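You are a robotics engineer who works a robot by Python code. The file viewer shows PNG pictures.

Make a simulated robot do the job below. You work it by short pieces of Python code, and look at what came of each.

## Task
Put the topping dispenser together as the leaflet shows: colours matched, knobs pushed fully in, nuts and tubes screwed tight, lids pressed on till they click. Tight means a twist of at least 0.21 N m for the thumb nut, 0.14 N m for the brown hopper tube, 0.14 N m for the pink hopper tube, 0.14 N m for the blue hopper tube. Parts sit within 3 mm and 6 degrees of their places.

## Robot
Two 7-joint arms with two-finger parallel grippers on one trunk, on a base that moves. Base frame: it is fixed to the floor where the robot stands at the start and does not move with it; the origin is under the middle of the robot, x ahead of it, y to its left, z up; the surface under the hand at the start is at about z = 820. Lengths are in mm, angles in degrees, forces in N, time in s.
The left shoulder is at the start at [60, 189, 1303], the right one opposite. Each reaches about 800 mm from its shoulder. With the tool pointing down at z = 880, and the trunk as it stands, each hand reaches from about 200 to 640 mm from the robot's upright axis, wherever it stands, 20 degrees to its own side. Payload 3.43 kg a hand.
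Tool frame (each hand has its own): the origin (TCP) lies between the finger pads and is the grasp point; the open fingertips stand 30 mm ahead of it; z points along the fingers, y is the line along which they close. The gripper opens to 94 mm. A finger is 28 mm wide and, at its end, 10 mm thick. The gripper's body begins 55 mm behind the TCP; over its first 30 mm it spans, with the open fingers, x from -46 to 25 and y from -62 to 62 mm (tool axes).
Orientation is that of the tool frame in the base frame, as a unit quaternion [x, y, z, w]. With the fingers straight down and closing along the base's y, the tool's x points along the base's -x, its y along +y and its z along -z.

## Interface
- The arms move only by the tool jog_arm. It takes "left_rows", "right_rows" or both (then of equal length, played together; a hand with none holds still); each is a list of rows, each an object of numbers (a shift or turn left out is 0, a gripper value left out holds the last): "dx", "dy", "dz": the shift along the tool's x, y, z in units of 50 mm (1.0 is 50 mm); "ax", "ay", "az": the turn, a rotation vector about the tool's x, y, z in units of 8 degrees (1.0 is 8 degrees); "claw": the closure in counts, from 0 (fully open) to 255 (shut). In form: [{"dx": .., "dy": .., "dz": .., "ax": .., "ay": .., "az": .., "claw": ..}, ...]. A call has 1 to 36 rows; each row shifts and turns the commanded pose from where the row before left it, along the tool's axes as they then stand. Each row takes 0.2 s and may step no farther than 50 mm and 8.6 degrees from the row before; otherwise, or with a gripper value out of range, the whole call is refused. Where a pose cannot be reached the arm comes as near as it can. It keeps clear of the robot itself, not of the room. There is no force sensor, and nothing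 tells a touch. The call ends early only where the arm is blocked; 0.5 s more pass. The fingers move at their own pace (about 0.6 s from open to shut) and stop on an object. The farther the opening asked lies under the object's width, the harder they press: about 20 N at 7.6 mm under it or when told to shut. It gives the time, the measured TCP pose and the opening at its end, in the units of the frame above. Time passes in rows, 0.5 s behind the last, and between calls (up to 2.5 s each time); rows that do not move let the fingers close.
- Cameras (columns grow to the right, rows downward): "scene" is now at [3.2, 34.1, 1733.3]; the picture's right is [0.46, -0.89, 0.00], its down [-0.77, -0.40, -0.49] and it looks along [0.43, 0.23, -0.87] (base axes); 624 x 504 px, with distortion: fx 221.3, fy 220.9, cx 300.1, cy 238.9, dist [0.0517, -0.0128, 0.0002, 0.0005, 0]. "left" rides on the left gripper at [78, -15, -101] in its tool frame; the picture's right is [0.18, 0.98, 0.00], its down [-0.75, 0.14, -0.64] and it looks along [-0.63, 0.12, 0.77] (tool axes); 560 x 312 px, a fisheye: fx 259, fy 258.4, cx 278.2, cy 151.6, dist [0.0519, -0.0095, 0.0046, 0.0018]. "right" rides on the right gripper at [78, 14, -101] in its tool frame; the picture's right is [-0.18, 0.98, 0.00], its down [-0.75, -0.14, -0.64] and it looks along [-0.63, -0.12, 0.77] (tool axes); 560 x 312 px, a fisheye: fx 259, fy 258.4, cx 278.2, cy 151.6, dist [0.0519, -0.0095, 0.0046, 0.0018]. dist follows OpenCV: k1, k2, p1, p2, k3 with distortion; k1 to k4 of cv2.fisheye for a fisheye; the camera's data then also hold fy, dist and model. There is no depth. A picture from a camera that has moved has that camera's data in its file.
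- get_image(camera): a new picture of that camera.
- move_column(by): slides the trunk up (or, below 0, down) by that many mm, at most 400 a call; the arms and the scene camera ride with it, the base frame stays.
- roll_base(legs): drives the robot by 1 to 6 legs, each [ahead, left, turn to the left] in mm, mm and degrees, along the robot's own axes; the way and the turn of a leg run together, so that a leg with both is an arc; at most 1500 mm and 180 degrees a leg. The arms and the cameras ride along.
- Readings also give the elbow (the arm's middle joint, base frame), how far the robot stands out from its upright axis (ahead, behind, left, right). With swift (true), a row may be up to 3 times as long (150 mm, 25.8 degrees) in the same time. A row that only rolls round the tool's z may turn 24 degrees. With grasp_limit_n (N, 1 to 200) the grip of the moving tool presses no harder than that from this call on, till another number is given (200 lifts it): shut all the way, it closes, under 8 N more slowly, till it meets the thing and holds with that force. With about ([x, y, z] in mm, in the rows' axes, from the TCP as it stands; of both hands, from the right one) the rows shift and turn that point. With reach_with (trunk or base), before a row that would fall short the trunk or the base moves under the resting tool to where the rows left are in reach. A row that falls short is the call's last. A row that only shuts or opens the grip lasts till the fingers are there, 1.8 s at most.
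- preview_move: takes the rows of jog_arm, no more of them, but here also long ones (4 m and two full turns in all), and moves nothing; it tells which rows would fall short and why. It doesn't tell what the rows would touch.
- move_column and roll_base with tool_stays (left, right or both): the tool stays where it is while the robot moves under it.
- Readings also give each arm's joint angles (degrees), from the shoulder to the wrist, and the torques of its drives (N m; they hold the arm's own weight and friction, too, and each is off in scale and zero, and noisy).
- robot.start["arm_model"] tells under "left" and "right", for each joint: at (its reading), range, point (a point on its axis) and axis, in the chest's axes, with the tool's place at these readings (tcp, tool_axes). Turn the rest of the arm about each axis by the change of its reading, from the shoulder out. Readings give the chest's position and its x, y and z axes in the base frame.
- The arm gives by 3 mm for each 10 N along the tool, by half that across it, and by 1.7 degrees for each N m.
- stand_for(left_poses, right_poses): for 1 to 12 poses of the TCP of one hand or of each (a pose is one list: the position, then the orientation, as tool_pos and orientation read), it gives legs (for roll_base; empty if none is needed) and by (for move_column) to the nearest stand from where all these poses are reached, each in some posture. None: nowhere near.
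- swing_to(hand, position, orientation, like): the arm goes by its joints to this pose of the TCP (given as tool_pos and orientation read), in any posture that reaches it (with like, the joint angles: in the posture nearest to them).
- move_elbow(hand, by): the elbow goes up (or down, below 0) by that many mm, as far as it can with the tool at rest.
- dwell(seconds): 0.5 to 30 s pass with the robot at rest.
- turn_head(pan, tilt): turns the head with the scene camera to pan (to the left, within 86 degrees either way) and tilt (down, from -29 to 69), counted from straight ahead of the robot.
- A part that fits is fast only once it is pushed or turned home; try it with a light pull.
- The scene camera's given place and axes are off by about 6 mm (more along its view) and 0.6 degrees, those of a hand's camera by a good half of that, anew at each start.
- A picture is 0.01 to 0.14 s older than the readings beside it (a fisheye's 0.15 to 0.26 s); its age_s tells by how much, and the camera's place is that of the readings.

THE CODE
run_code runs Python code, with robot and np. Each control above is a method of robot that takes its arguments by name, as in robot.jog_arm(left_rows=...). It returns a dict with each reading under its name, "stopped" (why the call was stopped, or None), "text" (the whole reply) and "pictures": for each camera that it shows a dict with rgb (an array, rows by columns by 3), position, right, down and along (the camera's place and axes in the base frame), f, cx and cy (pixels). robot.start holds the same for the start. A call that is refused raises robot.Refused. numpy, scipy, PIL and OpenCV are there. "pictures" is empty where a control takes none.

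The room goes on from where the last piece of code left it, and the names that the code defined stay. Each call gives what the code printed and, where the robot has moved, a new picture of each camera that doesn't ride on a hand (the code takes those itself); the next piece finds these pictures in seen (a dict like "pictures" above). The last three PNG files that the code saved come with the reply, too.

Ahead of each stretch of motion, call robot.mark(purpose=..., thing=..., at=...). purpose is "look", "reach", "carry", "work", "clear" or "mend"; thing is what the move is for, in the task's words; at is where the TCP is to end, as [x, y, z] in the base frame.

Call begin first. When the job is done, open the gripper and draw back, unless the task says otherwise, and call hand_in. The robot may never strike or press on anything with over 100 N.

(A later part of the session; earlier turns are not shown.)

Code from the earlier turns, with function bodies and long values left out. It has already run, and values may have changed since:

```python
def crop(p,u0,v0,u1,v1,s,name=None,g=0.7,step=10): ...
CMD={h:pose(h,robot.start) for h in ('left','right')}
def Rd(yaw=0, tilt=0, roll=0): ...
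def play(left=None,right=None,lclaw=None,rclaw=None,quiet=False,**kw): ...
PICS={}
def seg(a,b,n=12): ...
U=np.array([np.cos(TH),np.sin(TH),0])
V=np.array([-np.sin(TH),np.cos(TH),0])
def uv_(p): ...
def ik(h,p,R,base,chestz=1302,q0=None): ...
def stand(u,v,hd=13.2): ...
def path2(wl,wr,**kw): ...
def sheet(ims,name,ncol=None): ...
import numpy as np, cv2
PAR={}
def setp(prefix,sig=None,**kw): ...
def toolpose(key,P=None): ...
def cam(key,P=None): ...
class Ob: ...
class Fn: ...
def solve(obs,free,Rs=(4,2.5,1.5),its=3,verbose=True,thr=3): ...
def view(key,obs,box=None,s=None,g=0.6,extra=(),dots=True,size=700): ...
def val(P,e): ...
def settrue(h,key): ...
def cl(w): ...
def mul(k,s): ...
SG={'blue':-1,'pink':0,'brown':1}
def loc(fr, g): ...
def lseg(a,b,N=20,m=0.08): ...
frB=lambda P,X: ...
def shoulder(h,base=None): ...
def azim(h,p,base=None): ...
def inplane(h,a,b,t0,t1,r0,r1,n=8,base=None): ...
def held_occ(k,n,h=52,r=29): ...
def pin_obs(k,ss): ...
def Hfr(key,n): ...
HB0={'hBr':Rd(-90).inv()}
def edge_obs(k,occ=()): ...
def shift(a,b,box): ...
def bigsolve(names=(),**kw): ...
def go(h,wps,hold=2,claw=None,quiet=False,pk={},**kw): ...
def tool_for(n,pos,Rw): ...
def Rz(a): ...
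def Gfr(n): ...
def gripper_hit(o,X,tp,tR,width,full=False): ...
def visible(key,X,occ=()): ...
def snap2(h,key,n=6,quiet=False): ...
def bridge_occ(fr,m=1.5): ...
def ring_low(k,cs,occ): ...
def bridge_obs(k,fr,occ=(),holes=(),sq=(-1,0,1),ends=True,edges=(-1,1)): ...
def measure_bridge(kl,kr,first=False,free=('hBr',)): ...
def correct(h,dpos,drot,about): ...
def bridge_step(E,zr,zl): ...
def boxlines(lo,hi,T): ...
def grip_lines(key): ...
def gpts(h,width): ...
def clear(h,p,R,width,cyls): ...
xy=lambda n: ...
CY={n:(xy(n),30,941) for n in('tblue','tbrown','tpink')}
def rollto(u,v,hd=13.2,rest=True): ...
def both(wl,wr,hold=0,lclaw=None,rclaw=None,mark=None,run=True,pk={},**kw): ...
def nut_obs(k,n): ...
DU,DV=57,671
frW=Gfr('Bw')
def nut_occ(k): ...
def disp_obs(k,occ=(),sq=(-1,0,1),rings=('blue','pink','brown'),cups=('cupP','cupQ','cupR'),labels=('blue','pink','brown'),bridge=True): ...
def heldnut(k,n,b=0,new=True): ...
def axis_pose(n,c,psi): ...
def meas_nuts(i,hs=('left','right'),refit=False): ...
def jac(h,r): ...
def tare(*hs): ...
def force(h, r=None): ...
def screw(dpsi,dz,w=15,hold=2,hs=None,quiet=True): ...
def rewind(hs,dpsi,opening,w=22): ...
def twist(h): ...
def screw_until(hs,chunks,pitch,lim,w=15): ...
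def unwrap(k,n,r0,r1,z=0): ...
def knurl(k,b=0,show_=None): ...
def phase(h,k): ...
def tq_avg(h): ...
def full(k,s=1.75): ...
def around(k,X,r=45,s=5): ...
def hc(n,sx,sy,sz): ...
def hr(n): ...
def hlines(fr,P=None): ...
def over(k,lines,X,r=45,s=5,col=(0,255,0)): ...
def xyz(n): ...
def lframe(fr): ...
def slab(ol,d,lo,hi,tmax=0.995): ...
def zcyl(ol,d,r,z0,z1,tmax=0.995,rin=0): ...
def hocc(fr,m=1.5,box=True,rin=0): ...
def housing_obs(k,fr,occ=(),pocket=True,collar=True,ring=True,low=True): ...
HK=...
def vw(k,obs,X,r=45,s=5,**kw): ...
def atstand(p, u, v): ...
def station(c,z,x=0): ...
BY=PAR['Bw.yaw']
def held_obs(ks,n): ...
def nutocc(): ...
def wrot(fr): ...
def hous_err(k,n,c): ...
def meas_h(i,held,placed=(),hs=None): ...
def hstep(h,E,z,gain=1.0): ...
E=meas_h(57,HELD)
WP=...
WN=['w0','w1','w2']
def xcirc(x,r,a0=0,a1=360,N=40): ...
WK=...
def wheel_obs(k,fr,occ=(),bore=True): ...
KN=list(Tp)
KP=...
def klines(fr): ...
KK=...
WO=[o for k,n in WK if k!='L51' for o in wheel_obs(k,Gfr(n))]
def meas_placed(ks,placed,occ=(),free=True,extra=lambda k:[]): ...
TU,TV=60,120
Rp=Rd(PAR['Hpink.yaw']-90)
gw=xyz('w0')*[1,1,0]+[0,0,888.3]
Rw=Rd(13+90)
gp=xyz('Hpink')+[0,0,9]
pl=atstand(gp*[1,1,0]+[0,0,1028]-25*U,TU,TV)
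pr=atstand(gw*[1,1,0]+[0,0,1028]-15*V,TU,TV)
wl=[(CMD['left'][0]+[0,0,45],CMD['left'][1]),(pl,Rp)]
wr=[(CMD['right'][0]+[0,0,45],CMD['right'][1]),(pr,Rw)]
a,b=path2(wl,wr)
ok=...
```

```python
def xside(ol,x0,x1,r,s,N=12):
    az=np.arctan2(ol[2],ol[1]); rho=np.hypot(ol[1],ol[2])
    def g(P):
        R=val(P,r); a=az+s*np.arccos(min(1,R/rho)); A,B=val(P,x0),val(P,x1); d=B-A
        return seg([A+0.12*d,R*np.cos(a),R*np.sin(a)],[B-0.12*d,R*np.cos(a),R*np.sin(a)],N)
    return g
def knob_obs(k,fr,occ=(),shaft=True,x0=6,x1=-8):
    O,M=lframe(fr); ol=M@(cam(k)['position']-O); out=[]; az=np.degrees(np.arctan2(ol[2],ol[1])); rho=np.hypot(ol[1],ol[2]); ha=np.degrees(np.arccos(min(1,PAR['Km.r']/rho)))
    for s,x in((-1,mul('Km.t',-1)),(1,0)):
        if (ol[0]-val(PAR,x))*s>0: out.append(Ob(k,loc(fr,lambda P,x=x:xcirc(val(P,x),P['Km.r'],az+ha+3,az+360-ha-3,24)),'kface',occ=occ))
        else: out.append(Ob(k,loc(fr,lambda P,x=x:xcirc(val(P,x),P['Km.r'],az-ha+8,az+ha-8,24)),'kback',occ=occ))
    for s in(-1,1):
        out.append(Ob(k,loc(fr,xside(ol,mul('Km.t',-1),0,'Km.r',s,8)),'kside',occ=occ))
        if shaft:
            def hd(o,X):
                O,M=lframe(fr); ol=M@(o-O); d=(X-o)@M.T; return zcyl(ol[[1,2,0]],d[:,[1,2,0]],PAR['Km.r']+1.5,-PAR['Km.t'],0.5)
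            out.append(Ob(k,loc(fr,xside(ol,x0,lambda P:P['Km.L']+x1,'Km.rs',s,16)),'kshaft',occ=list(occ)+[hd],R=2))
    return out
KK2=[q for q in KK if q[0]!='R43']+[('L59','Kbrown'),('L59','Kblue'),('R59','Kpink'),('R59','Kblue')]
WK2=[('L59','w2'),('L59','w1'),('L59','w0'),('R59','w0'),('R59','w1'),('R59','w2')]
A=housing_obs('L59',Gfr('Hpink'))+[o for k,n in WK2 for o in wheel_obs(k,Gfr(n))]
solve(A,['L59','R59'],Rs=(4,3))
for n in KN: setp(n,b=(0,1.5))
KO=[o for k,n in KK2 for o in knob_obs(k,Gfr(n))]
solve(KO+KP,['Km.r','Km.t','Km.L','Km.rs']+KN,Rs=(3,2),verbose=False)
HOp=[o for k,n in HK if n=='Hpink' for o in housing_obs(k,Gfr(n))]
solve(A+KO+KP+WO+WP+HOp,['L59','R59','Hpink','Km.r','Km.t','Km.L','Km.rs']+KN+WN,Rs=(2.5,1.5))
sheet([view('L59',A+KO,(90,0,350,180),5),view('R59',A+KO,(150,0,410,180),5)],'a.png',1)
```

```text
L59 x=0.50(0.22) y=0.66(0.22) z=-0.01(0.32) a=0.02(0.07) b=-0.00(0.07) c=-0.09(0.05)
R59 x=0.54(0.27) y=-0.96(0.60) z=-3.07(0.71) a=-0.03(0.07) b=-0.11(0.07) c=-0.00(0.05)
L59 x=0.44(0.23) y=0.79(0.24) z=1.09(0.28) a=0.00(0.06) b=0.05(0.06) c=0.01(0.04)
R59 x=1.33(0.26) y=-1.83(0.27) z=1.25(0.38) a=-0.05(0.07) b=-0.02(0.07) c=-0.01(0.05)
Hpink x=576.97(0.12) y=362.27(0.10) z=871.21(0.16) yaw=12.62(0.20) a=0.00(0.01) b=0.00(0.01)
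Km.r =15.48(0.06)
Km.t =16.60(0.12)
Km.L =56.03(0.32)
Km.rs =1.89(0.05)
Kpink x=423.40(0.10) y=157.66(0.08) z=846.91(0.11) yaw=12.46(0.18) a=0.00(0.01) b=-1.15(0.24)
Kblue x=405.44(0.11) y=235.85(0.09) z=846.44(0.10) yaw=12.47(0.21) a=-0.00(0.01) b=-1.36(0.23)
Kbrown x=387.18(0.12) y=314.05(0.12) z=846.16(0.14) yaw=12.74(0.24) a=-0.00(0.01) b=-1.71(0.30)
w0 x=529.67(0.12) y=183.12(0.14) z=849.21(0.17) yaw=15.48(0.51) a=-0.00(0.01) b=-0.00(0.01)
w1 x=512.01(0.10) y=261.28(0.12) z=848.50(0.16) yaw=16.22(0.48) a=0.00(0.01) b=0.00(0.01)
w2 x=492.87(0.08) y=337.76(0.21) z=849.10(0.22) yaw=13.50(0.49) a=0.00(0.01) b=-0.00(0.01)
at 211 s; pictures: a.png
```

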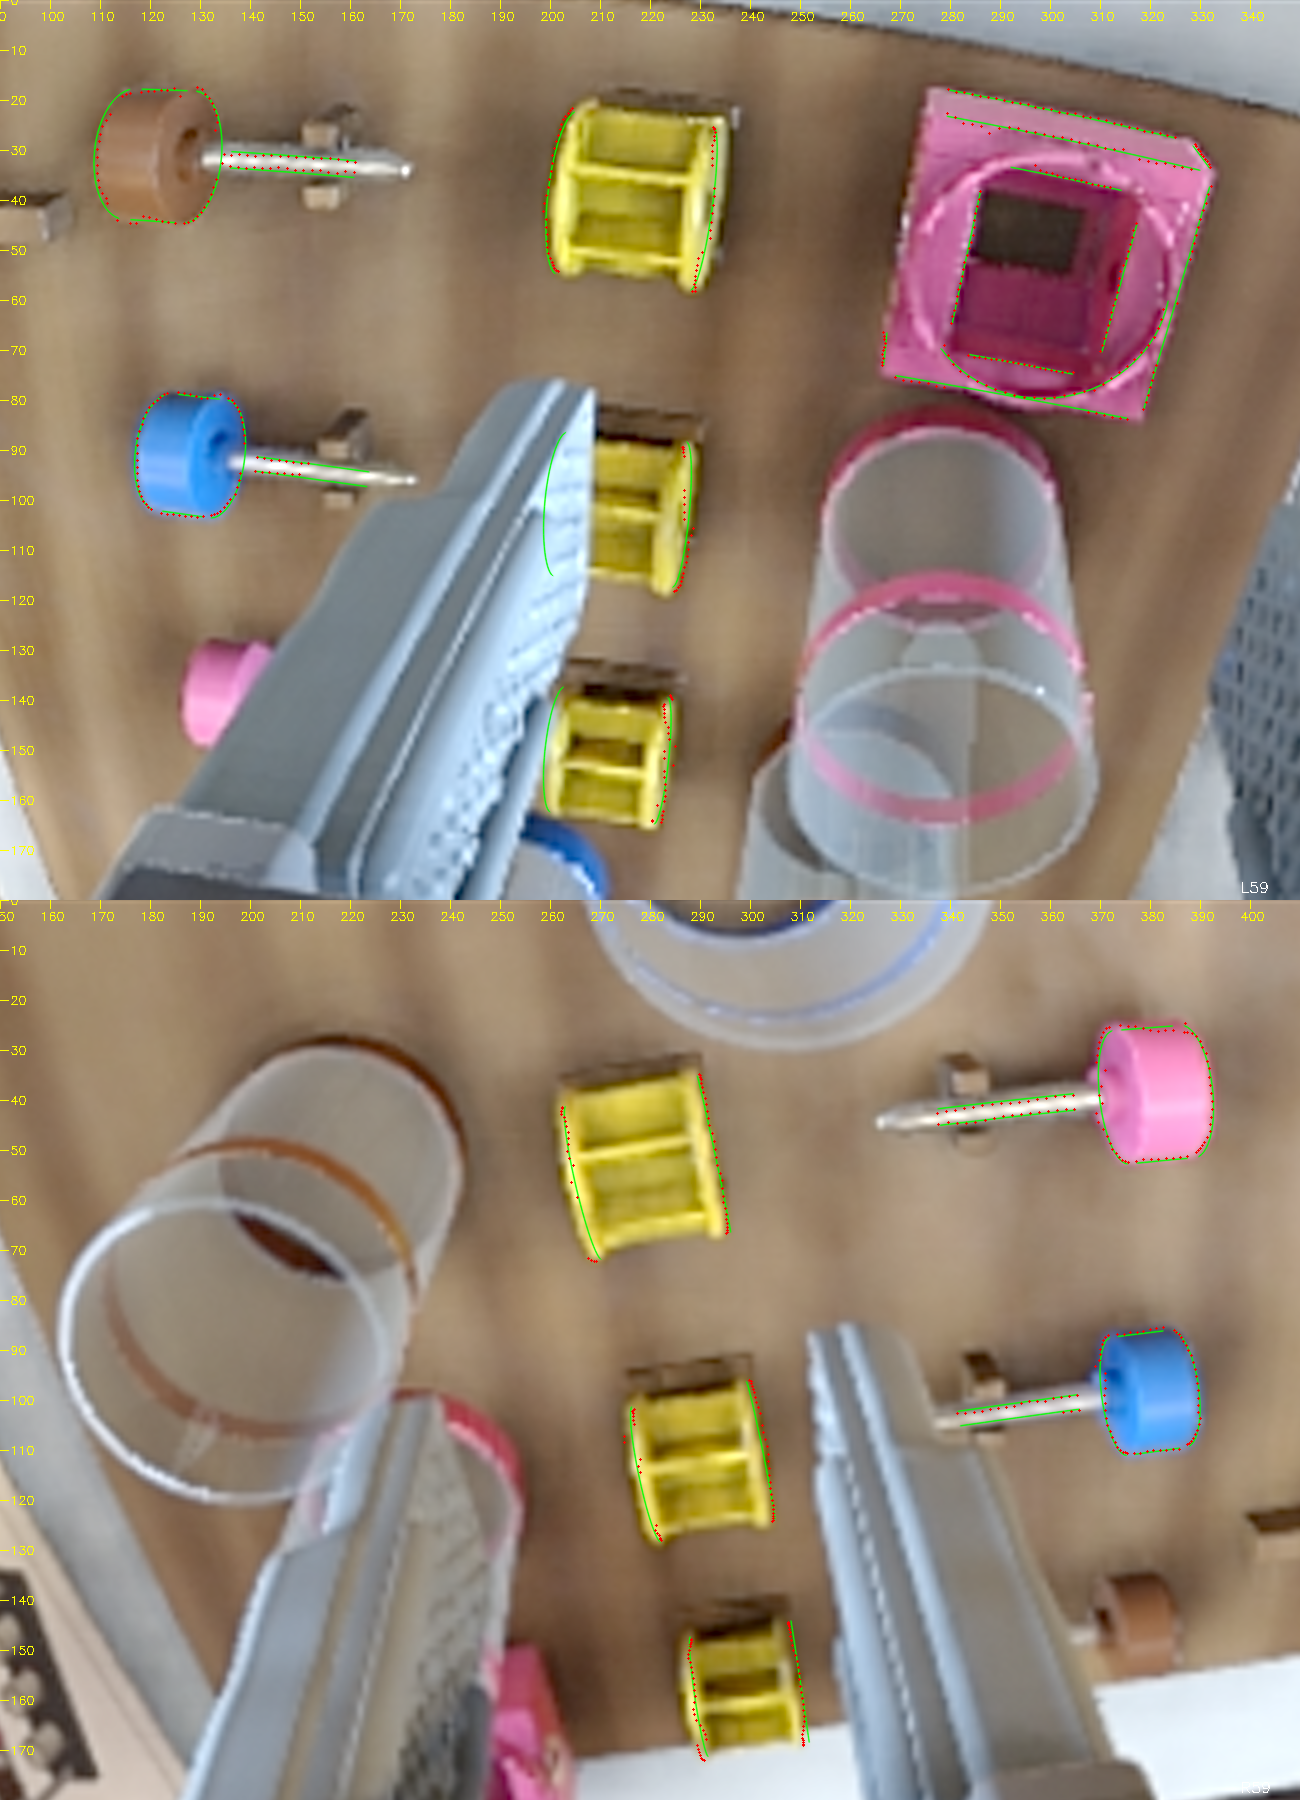

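```python
settrue('left','L59'); settrue('right','R59')
for n in WN: setp(n,yaw=(12.7,0.3))
solve(A+WO+WP,WN,Rs=(2,1.5))
gp=xyz('Hpink')+[0,0,9]; Rp=Rd(PAR['Hpink.yaw']-90); gw=xyz('w0')*[1,1,0]+[0,0,888.5]; Rw=Rd(102.7)
wl=[(gp+[0,0,100],Rp),(gp+[0,0,22],Rp)]; wr=[(gw+[0,0,95],Rw),(gw+[0,0,14],Rw)]
print(clear('right',*wr[1],39,CY))
both(wl,wr,hold=2,v=36,rclaw=[cl(39)],mark=('reach','pink housing and a paddle wheel',gp))
snap2('left','L60'); snap2('right','R60')
A=housing_obs('L60',Gfr('Hpink'))+wheel_obs('L60',Gfr('w2'))+knob_obs('L60',Gfr('Kbrown'))+[o for n in WN for o in wheel_obs('R60',Gfr(n))]+knob_obs('R60',Gfr('Kpink'))+knob_obs('R60',Gfr('Kblue'))
solve(A,['L60','R60'],Rs=(4,3,2))
print(toolpose('L60')[0]-gp,toolpose('R60')[0]-gw)
sheet([view('L60',A,(0,0,420,200),4),view('R60',A,(120,0,540,200),4)],'a.png',1)
```

```text
settrue left [ 1.78 -0.16  0.44] [ 0.07  0.02 -0.02]
settrue right [ 1.55 -0.99  0.99] [-0.09 -0.18 -0.01]
w0 x=529.51(0.11) y=183.17(0.14) z=849.35(0.16) yaw=13.10(0.26) a=-0.00(0.01) b=-0.00(0.01)
w1 x=511.86(0.10) y=261.09(0.12) z=848.63(0.16) yaw=13.17(0.26) a=-0.00(0.01) b=-0.00(0.01)
w2 x=492.86(0.08) y=337.71(0.22) z=849.13(0.22) yaw=12.88(0.26) a=-0.00(0.01) b=-0.00(0.01)
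{'tblue': 24.9, 'tbrown': 5.6, 'tpink': 40.1, 'lbrown': 128.6}
8 every row is in reach
t 212.3 stopped None base [30.2, 134.7, 13.0] chest [32.7, 134.9, 1254.2]
left [577.1 361.6 900.9] err [ 0.1 -0.7 -1.3] rot [-0.02  0.16  0.3 ] w 76.4 q [-10.2, 73.3, 15.3, 45.2, -0.1, 46.1, -80.2] tq [-0.07, -16.75, -9.65, -4.67, 0.01, -0.16, 0.08]
right [527.5 184.3 901.2] err [-2.   1.1 -1.3] rot [0.07 0.09 0.12] w 39.4 q [-15.7, 55.1, 28.4, 68.3, 0.1, 28.0, -73.9] tq [-2.19, -11.17, -8.44, -4.58, 0.21, 0.06, 0.03]
L60 tool-cmd [ 0.1 -0.7 -1.3] camtcp-cmd [ 1.3 -1.2 -0.4]
R60 tool-cmd [-2.   1.1 -1.3] camtcp-cmd [-2.2  0.2 -2.6]
L60 x=0.00(0.06) y=1.78(0.08) z=-0.54(0.12) a=-0.11(0.06) b=0.26(0.04) c=0.01(0.03)
R60 x=0.56(0.09) y=-0.74(0.13) z=0.73(0.17) a=-0.03(0.06) b=-0.02(0.07) c=-0.17(0.05)
[ 0.7   0.83 20.6 ] [-1.53 -0.06 12.79]
at 212 s; pictures: scene, a.png
```

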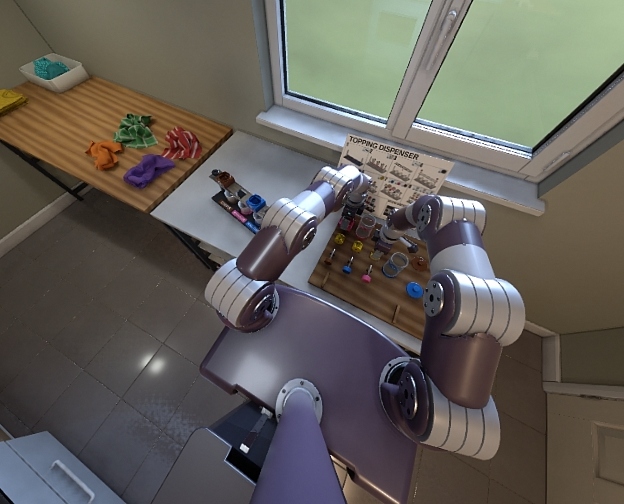

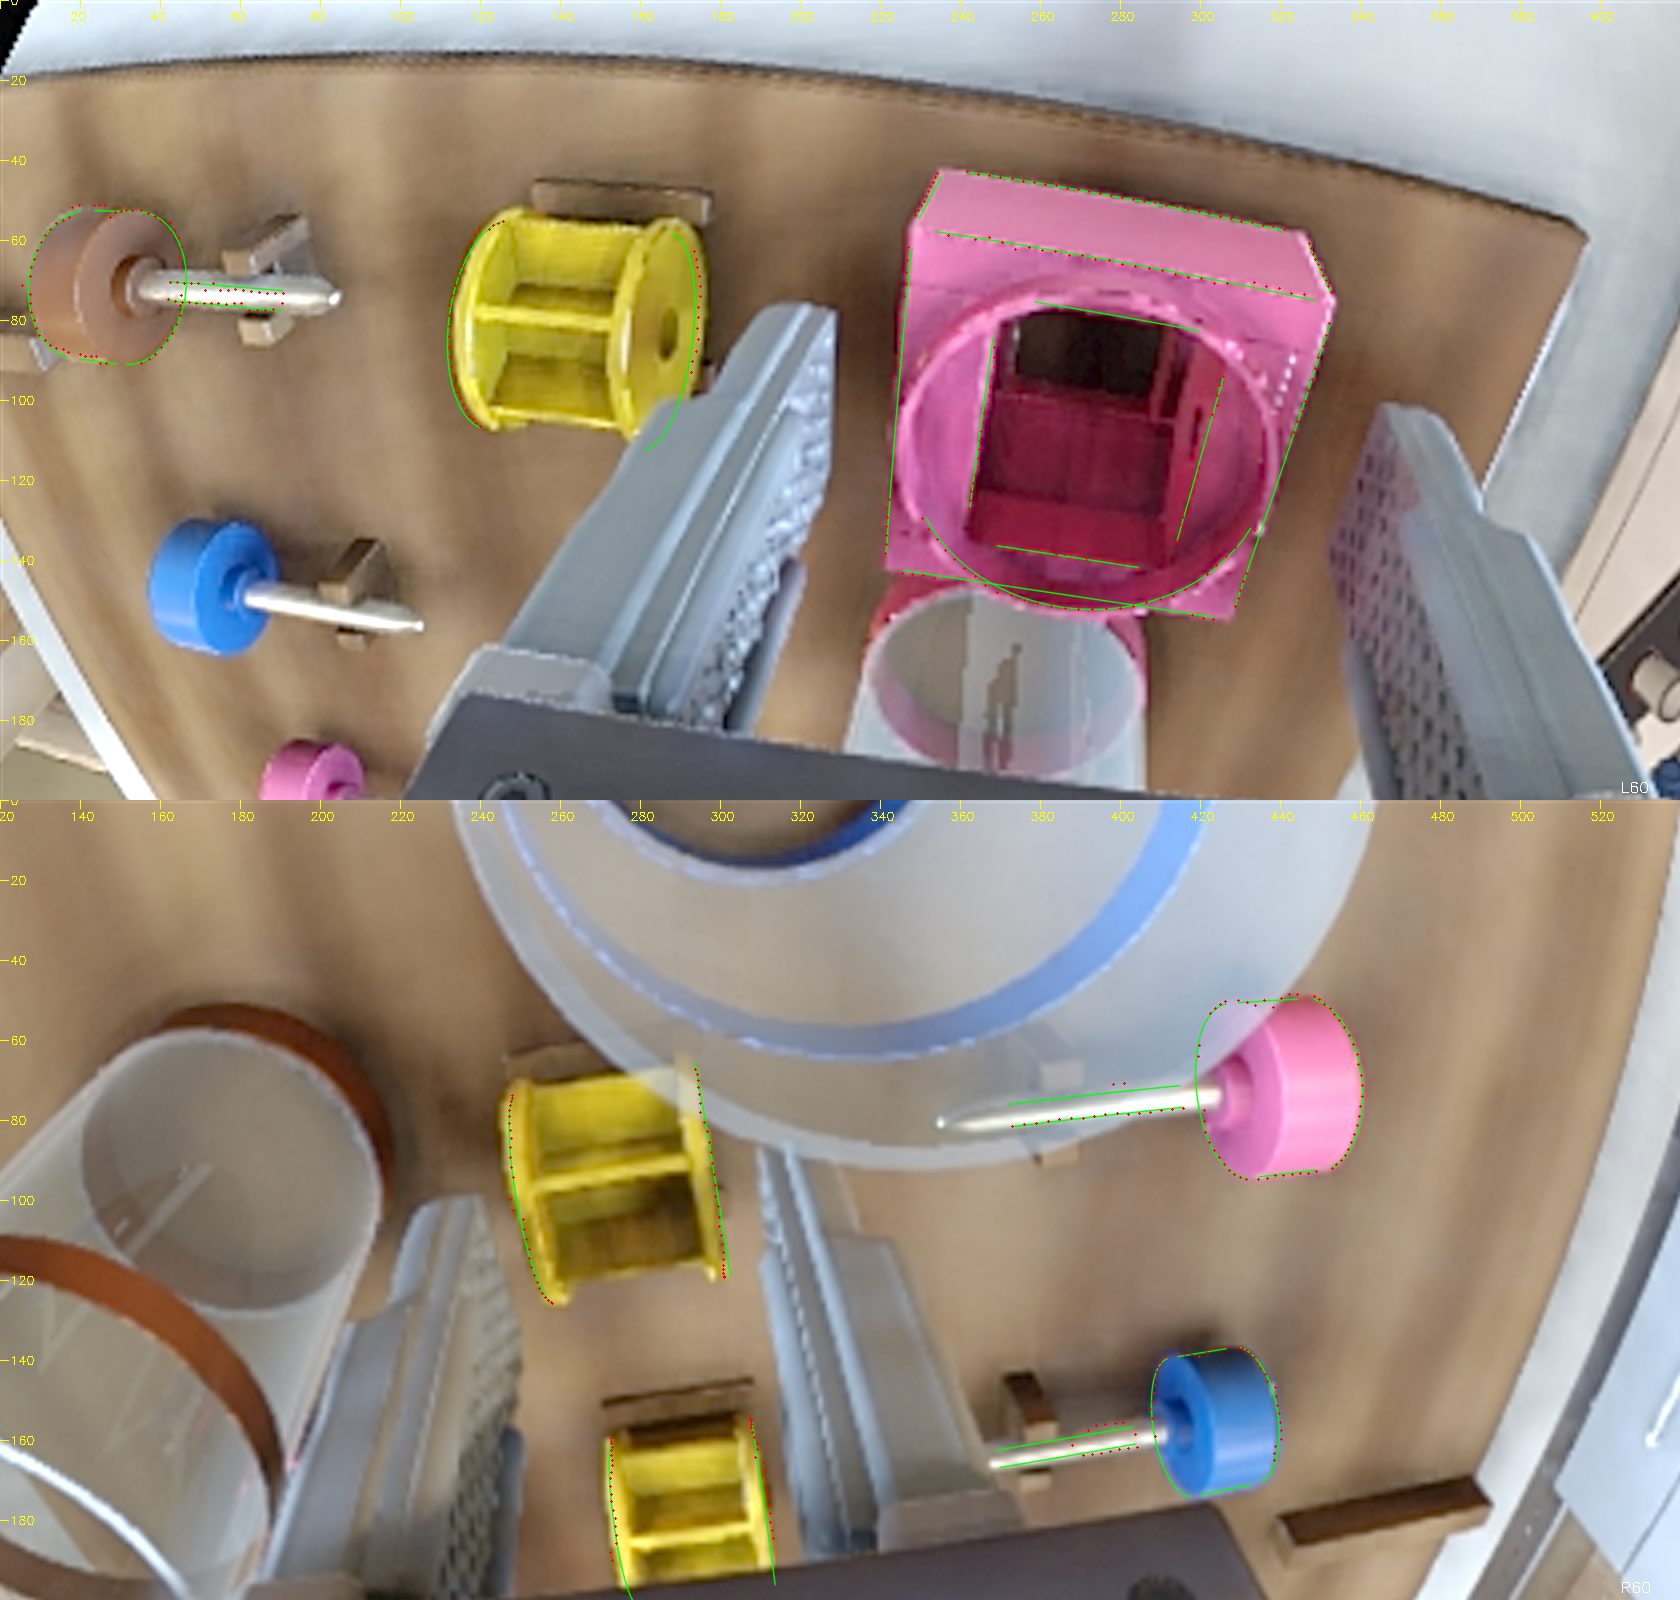

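```python
settrue('left','L60'); settrue('right','R60')
gw=gw+0.5*U; gw[2]=888.2
both([(gp,Rp)],[(gw,Rw)],hold=1,v=9,ease=0,mark=('reach','pink housing and a paddle wheel',gp),pk=dict(quiet=True))
r=play(left=[CMD['left']],right=[CMD['right']],lclaw=[255],rclaw=[255])
snap2('left','L61'); snap2('right','R61')
sheet([crop(PICS['L61'],170,20,400,200,4),crop(PICS['R61'],170,20,400,200,4)],'a.png')
```

```text
settrue left [ 0.7   0.83 -1.4 ] [-0.08  0.39  0.21]
settrue right [-1.53 -0.06 -1.21] [ 0.05 -0.03 -0.08]
4 every row is in reach
t 214.3 stopped None base [30.2, 134.7, 13.0] chest [32.7, 134.9, 1254.2]
left [576.3 360.7 880.8] err [-0.7 -1.6  0.6] rot [-0.04 -0.41 -0.37] w 55.2 q [-10.2, 76.6, 15.0, 43.1, 0.0, 44.8, -80.8] tq [0.05, -16.41, -9.72, -4.67, -0.01, -0.03, 0.1]
right [530.9 184.2 887.4] err [ 0.9  0.9 -0.8] rot [0.07 0.09 0.12] w 29.8 q [-15.7, 57.9, 27.9, 66.1, 0.1, 28.0, -74.0] tq [-2.33, -11.07, -8.4, -4.99, 0.22, 0.16, 0.05]
L61 tool-cmd [-0.7 -1.6  0.6] camtcp-cmd [ 1.5 -2.5  0.2]
R61 tool-cmd [ 0.9  0.9 -0.8] camtcp-cmd [ 0.3  2.  -1.6]
at 214 s; pictures: scene, a.png
```

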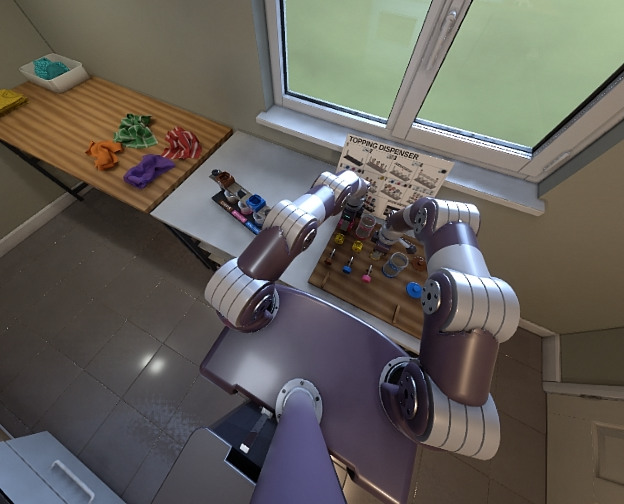

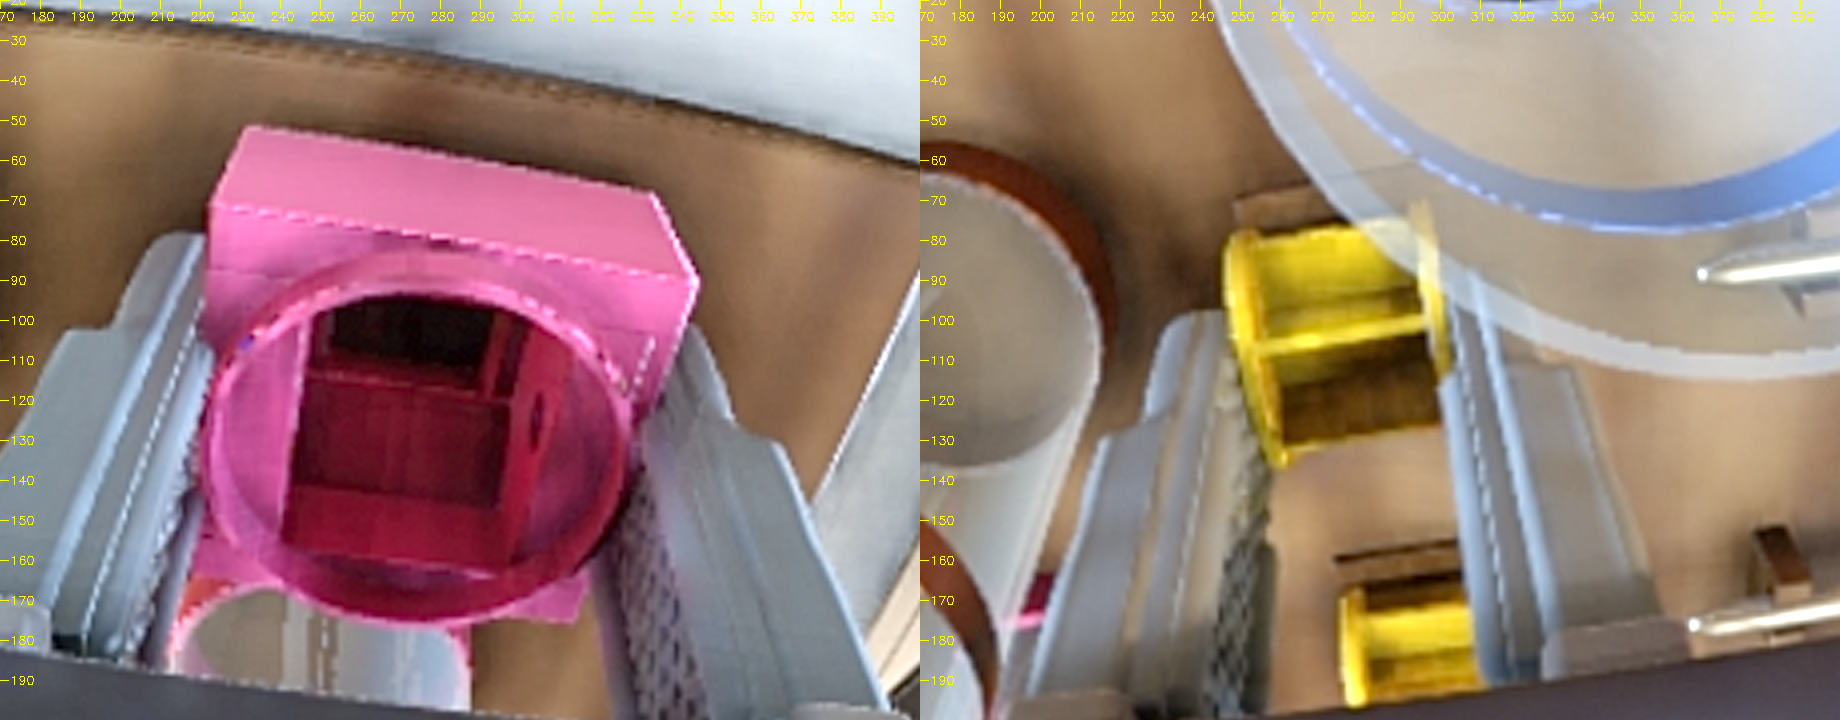

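```python
pl=atstand(station('pink',1046),DU,DV); pr=atstand(station('blue',1046)+[0,-90,0],DU,DV)
wl=[(gp+[0,0,60],Rp),(gp*[1,1,0]+[0,0,1025]-25*U,Rp),(pl,Rd(BY-90))]; wr=[(gw*[1,1,0]+[0,0,1028],Rw),(pr,Rd(BY+90))]
a,b=path2(wl,wr,v=38,blend=25)
for x,y in zip(a,b): print(np.round(uv_(x[0])),round(x[0][2]),np.round(uv_(y[0])),round(y[0][2]),round(np.linalg.norm(x[0]-y[0])))
ok=both(wl,wr,v=38,blend=25,mark=('carry','pink housing and a paddle wheel',station('pink',985)))
if ok:
    rollto(DU,DV); snap2('left','L62'); snap2('right','R62')
    sheet([full('L62'),full('R62')],'a.png')
```

```text
[644. 221.] 892 [558.  57.] 900 185
[644. 221.] 917 [558.  57.] 924 185
[640. 221.] 953 [558.  57.] 959 183
[630. 221.] 988 [558.  57.] 995 179
[617. 217.] 1019 [553.  51.] 1024 178
[594. 197.] 1030 [535.  27.] 1033 180
[568. 172.] 1035 [514.  -1.] 1037 182
[541. 147.] 1041 [493. -30.] 1042 183
[523. 130.] 1044 [479. -49.] 1045 185
[515. 122.] 1046 [472. -58.] 1046 185
10 every row is in reach
t 216.9 stopped None base [30.2, 134.7, 13.0] chest [30.4, 134.2, 1253.7]
left [ 471.   235.8 1044.4] err [-2.2 -0.6 -1.6] rot [ 0.16 -0.65 -0.3 ] w 55.2 q [-26.4, 31.3, 28.4, 81.6, -0.6, 38.2, -77.2] tq [0.09, -12.44, -9.64, -4.74, 0.07, -0.07, 0.06]
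right [ 471.9   53.6 1045.2] err [-0.7  2.4 -0.8] rot [0.08 0.08 0.19] w 29.8 q [-1.2, 17.9, 34.3, 100.4, 0.3, 27.2, -75.7] tq [-2.21, -6.95, -8.39, -5.14, 0.14, 0.23, 0.04]
at [ 59. 124.] heading 13.26
t 220.7 stopped None base [-94.2, 665.8, 13.0] chest [-95.1, 663.6, 1253.9]
left [ 344.3  765.1 1045.9] err [0. 0. 0.] rot [0. 0. 0.] w 55.2 q [-26.4, 31.3, 28.4, 81.6, -0.6, 38.1, -77.2] tq [0.0, -12.67, -9.74, -4.7, -0.05, -0.06, 0.13]
right [ 346.9  583.2 1045.4] err [0. 0. 0.] rot [0. 0. 0.] w 29.8 q [-1.2, 17.9, 34.3, 100.4, 0.3, 27.2, -75.7] tq [-1.89, -6.76, -8.15, -5.04, 0.26, 0.19, 0.01]
at [ 58. 668.] heading 13.33
L62 tool-cmd [0. 0. 0.] camtcp-cmd [ 2.8 -1.8 -1.6]
R62 tool-cmd [0. 0. 0.] camtcp-cmd [ 0.8 -0.8  0.5]
at 221 s; pictures: scene, a.png
```

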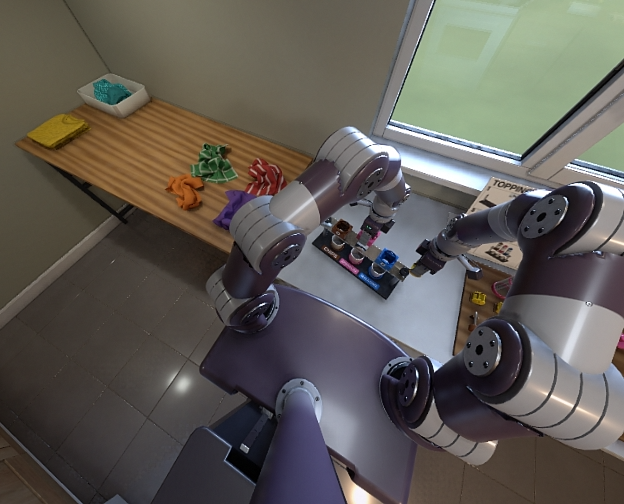

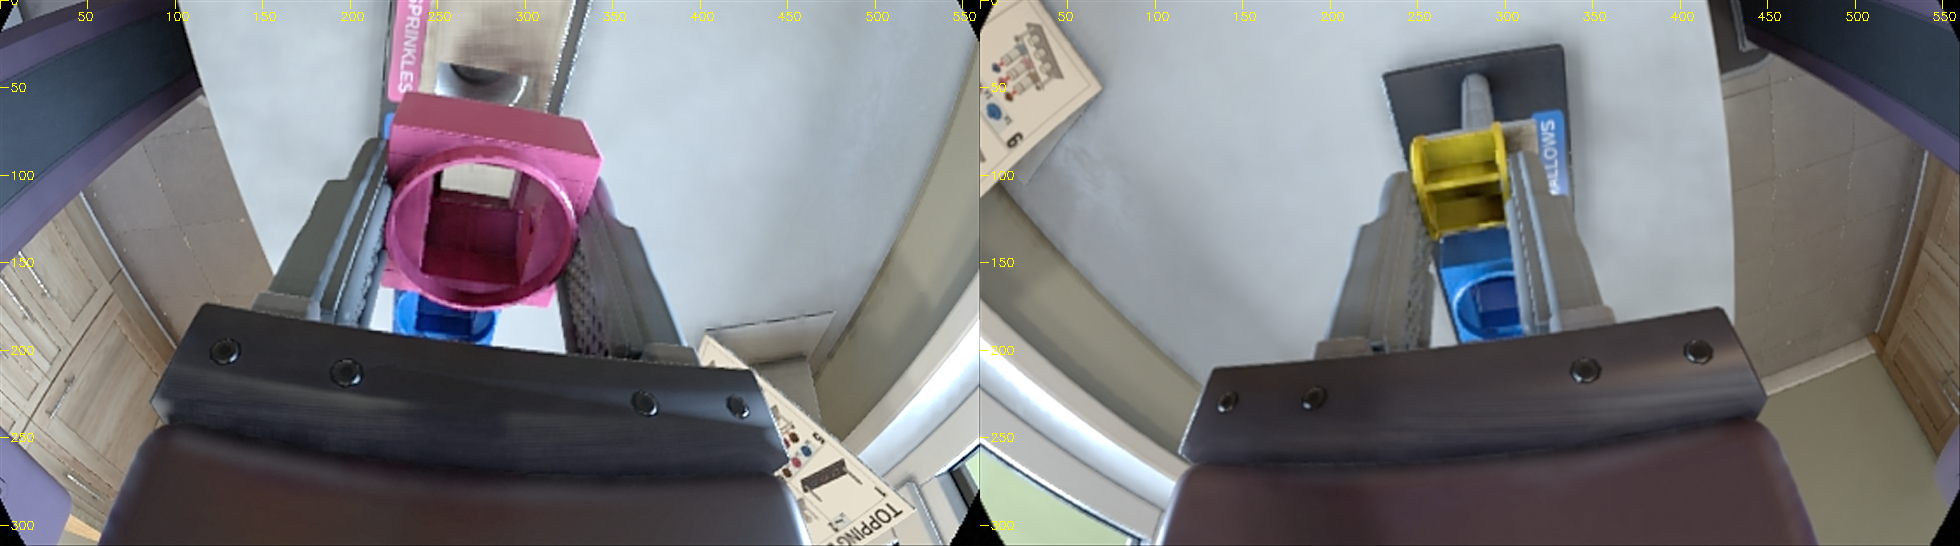

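```python
HB0['hpink']=Rd(-90).inv(); setp('hpink',x=(0,3),y=(0,1),z=(9,2),a=(0,0.3),b=(0,0.7),c=(0,0.3))
O1=held_obs(['L61','L62'],'hpink'); solve(O1,['hpink'],Rs=(4,3,2,1.5))
sheet([view(k,O1,(200,40,355,190),5) for k in ['L61','L62']],'b.png')
HELD={'left':'pink'}
E=meas_h(62,HELD,placed=('brown','blue'))
```

```text
hpink x=0.90(0.06) y=0.64(0.04) z=8.66(0.09) a=0.65(0.21) b=-0.34(0.11) c=-0.21(0.11)
L62 pink spigot end - hole [ 0.51 -1.29 45.5 ] rot [-0.06 -0.14  0.07] true-cmd [ 0.21  0.99 -2.06]
at 221 s; pictures: b.png, a.png
```

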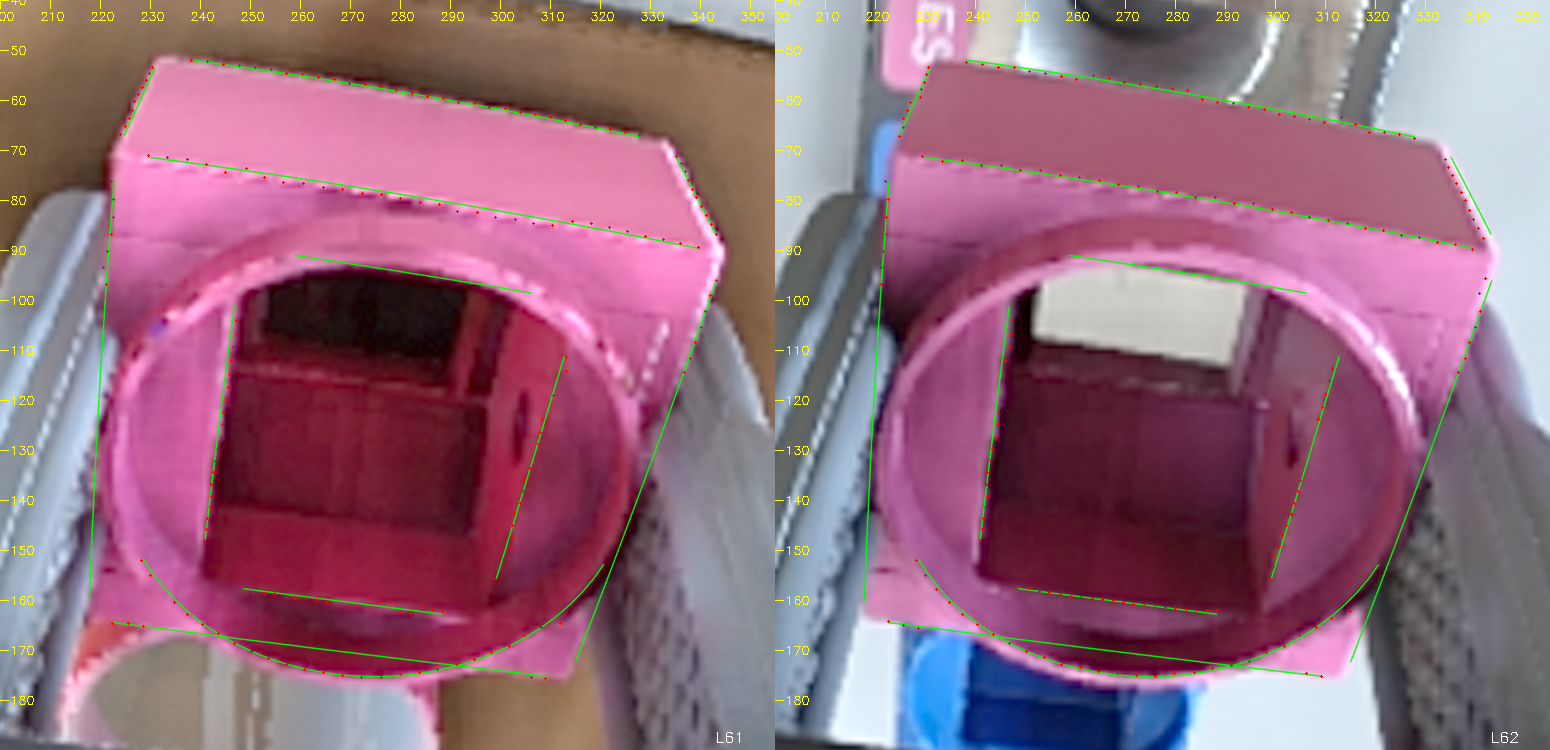

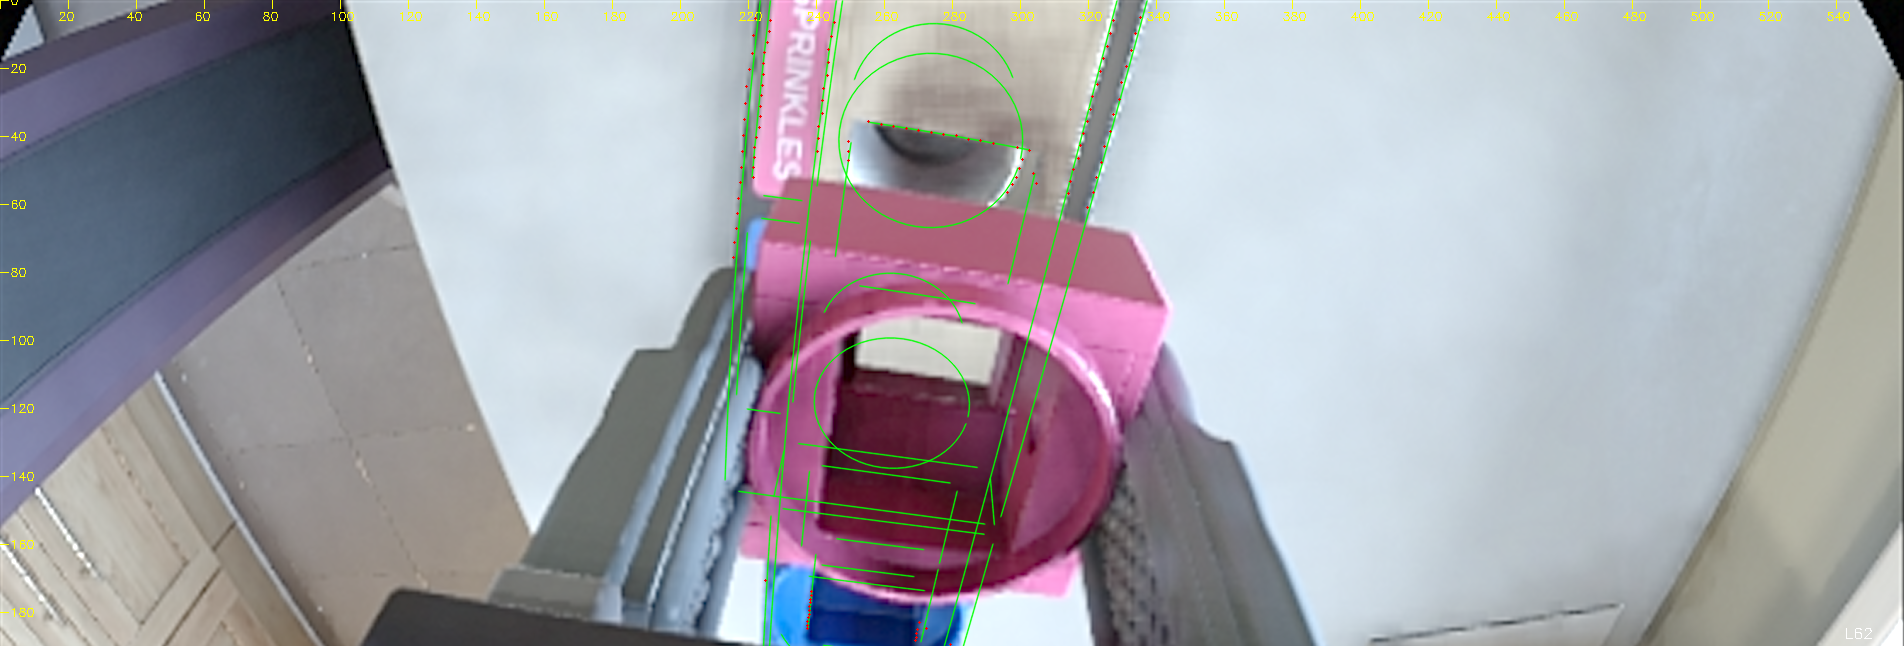

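```python
t=hstep('left',E,3)
robot.mark(purpose='carry',thing='pink housing',at=list(map(float,t[0])))
go('left',[t],v=20); snap2('right','R63',quiet=True)
E=meas_h(63,HELD,placed=('brown','blue')); tare()
```

```text
t 222.7 stopped None base [-94.2, 665.8, 13.0] chest [-95.1, 663.7, 1253.8]
left [ 343.6  765.6 1003.8] err [-0.3 -0.7  0.4] rot [-0.06 -0.14  0.07] w 55.2 q [-26.1, 36.3, 30.3, 79.6, -0.7, 33.3, -77.3] tq [0.3, -12.74, -9.54, -4.46, 0.05, -0.13, 0.04]
L63 pink spigot end - hole [ 0.28 -1.59  3.88] rot [-0.09 -0.06  0.05] true-cmd [ 0.43 -0.53 -1.18]
at 223 s; pictures: scene, a.png
```

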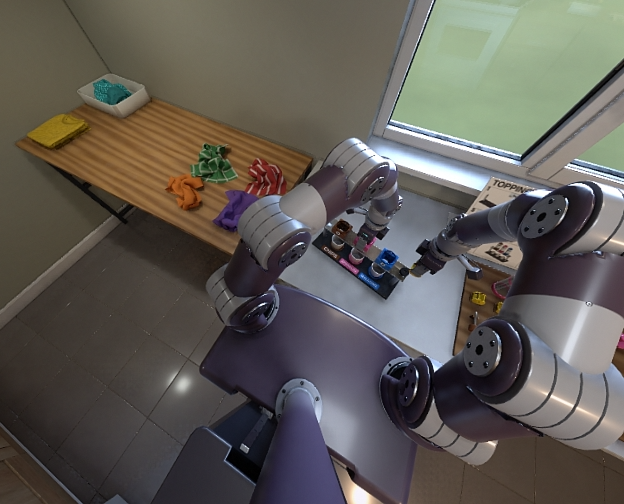

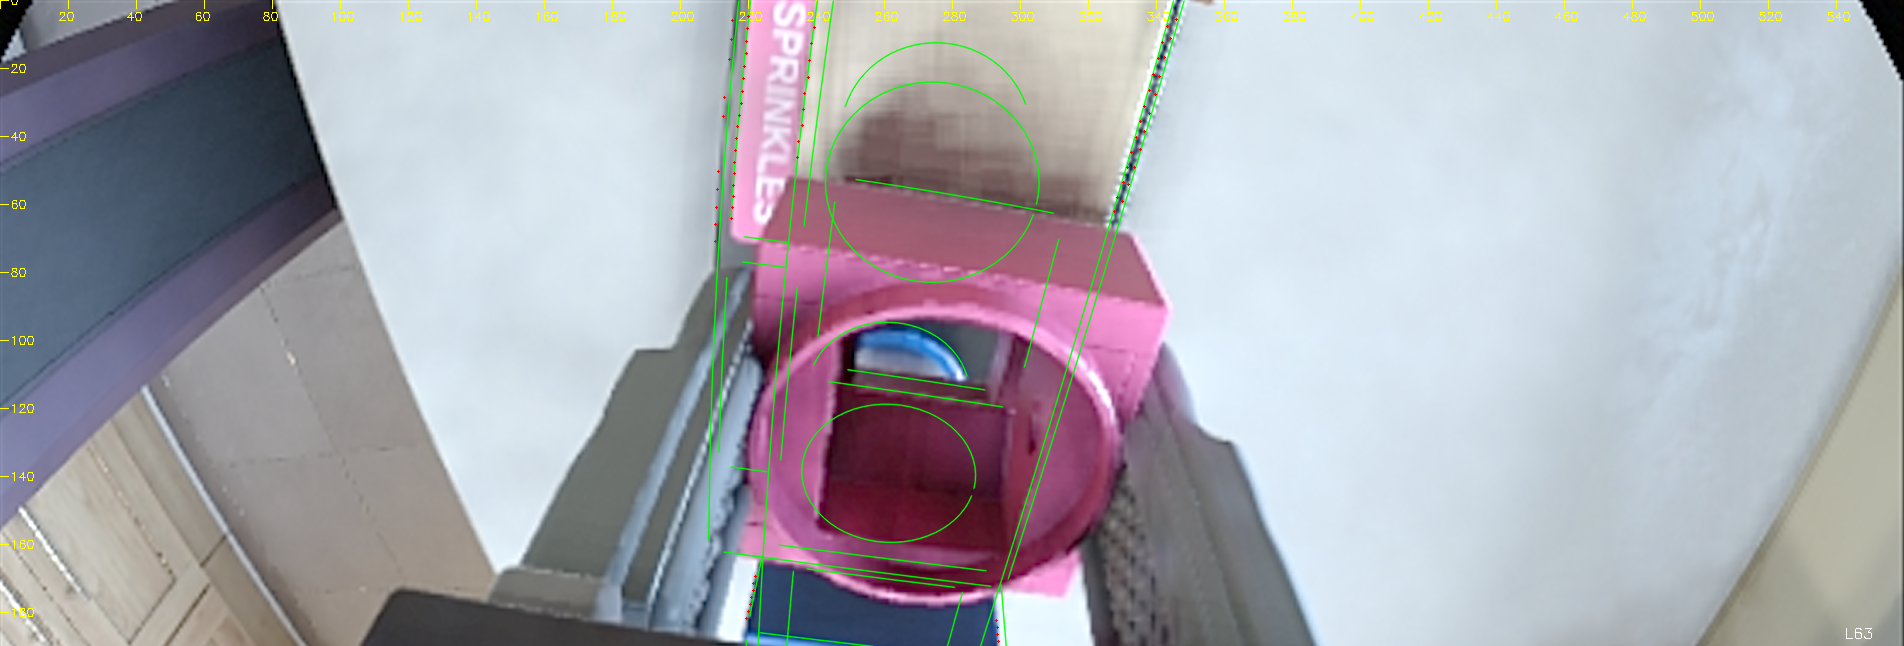

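```python
k='L63'
O=PICS[k]['obs']
ex=[Ob(k,loc(frW,lseg((-19,'Bm.hsy',0),(-8,'Bm.hsy',0),10)),'edge',R=2)]
rl=ring_low(k,('blue',),())[0]; rl.sel=lambda X,o,uv:(uv[:,0]>255)&(uv[:,0]<280)&(uv[:,1]>96); ex.append(rl)
solve(O+ex,[k],Rs=(3,2)); e=hous_err(k,'hpink','pink')
sheet([crop(PICS[k],205,35,330,125,7),view(k,O+ex,(205,35,330,125),7)],'a.png')
# blue housing as seen from L62
sheet([view('L62',PICS['L62']['obs'],(205,25,330,195),6)],'b.png')
```

```text
L63 x=-1.05(0.09) y=0.68(0.18) z=-1.60(0.25) a=0.09(0.06) b=-0.19(0.04) c=0.17(0.06)
L63 pink spigot end - hole [ 0.32 -1.    3.68] rot [ 0.01 -0.1   0.09] true-cmd [ 0.44 -0.02 -1.38]
at 223 s; pictures: a.png, b.png
```

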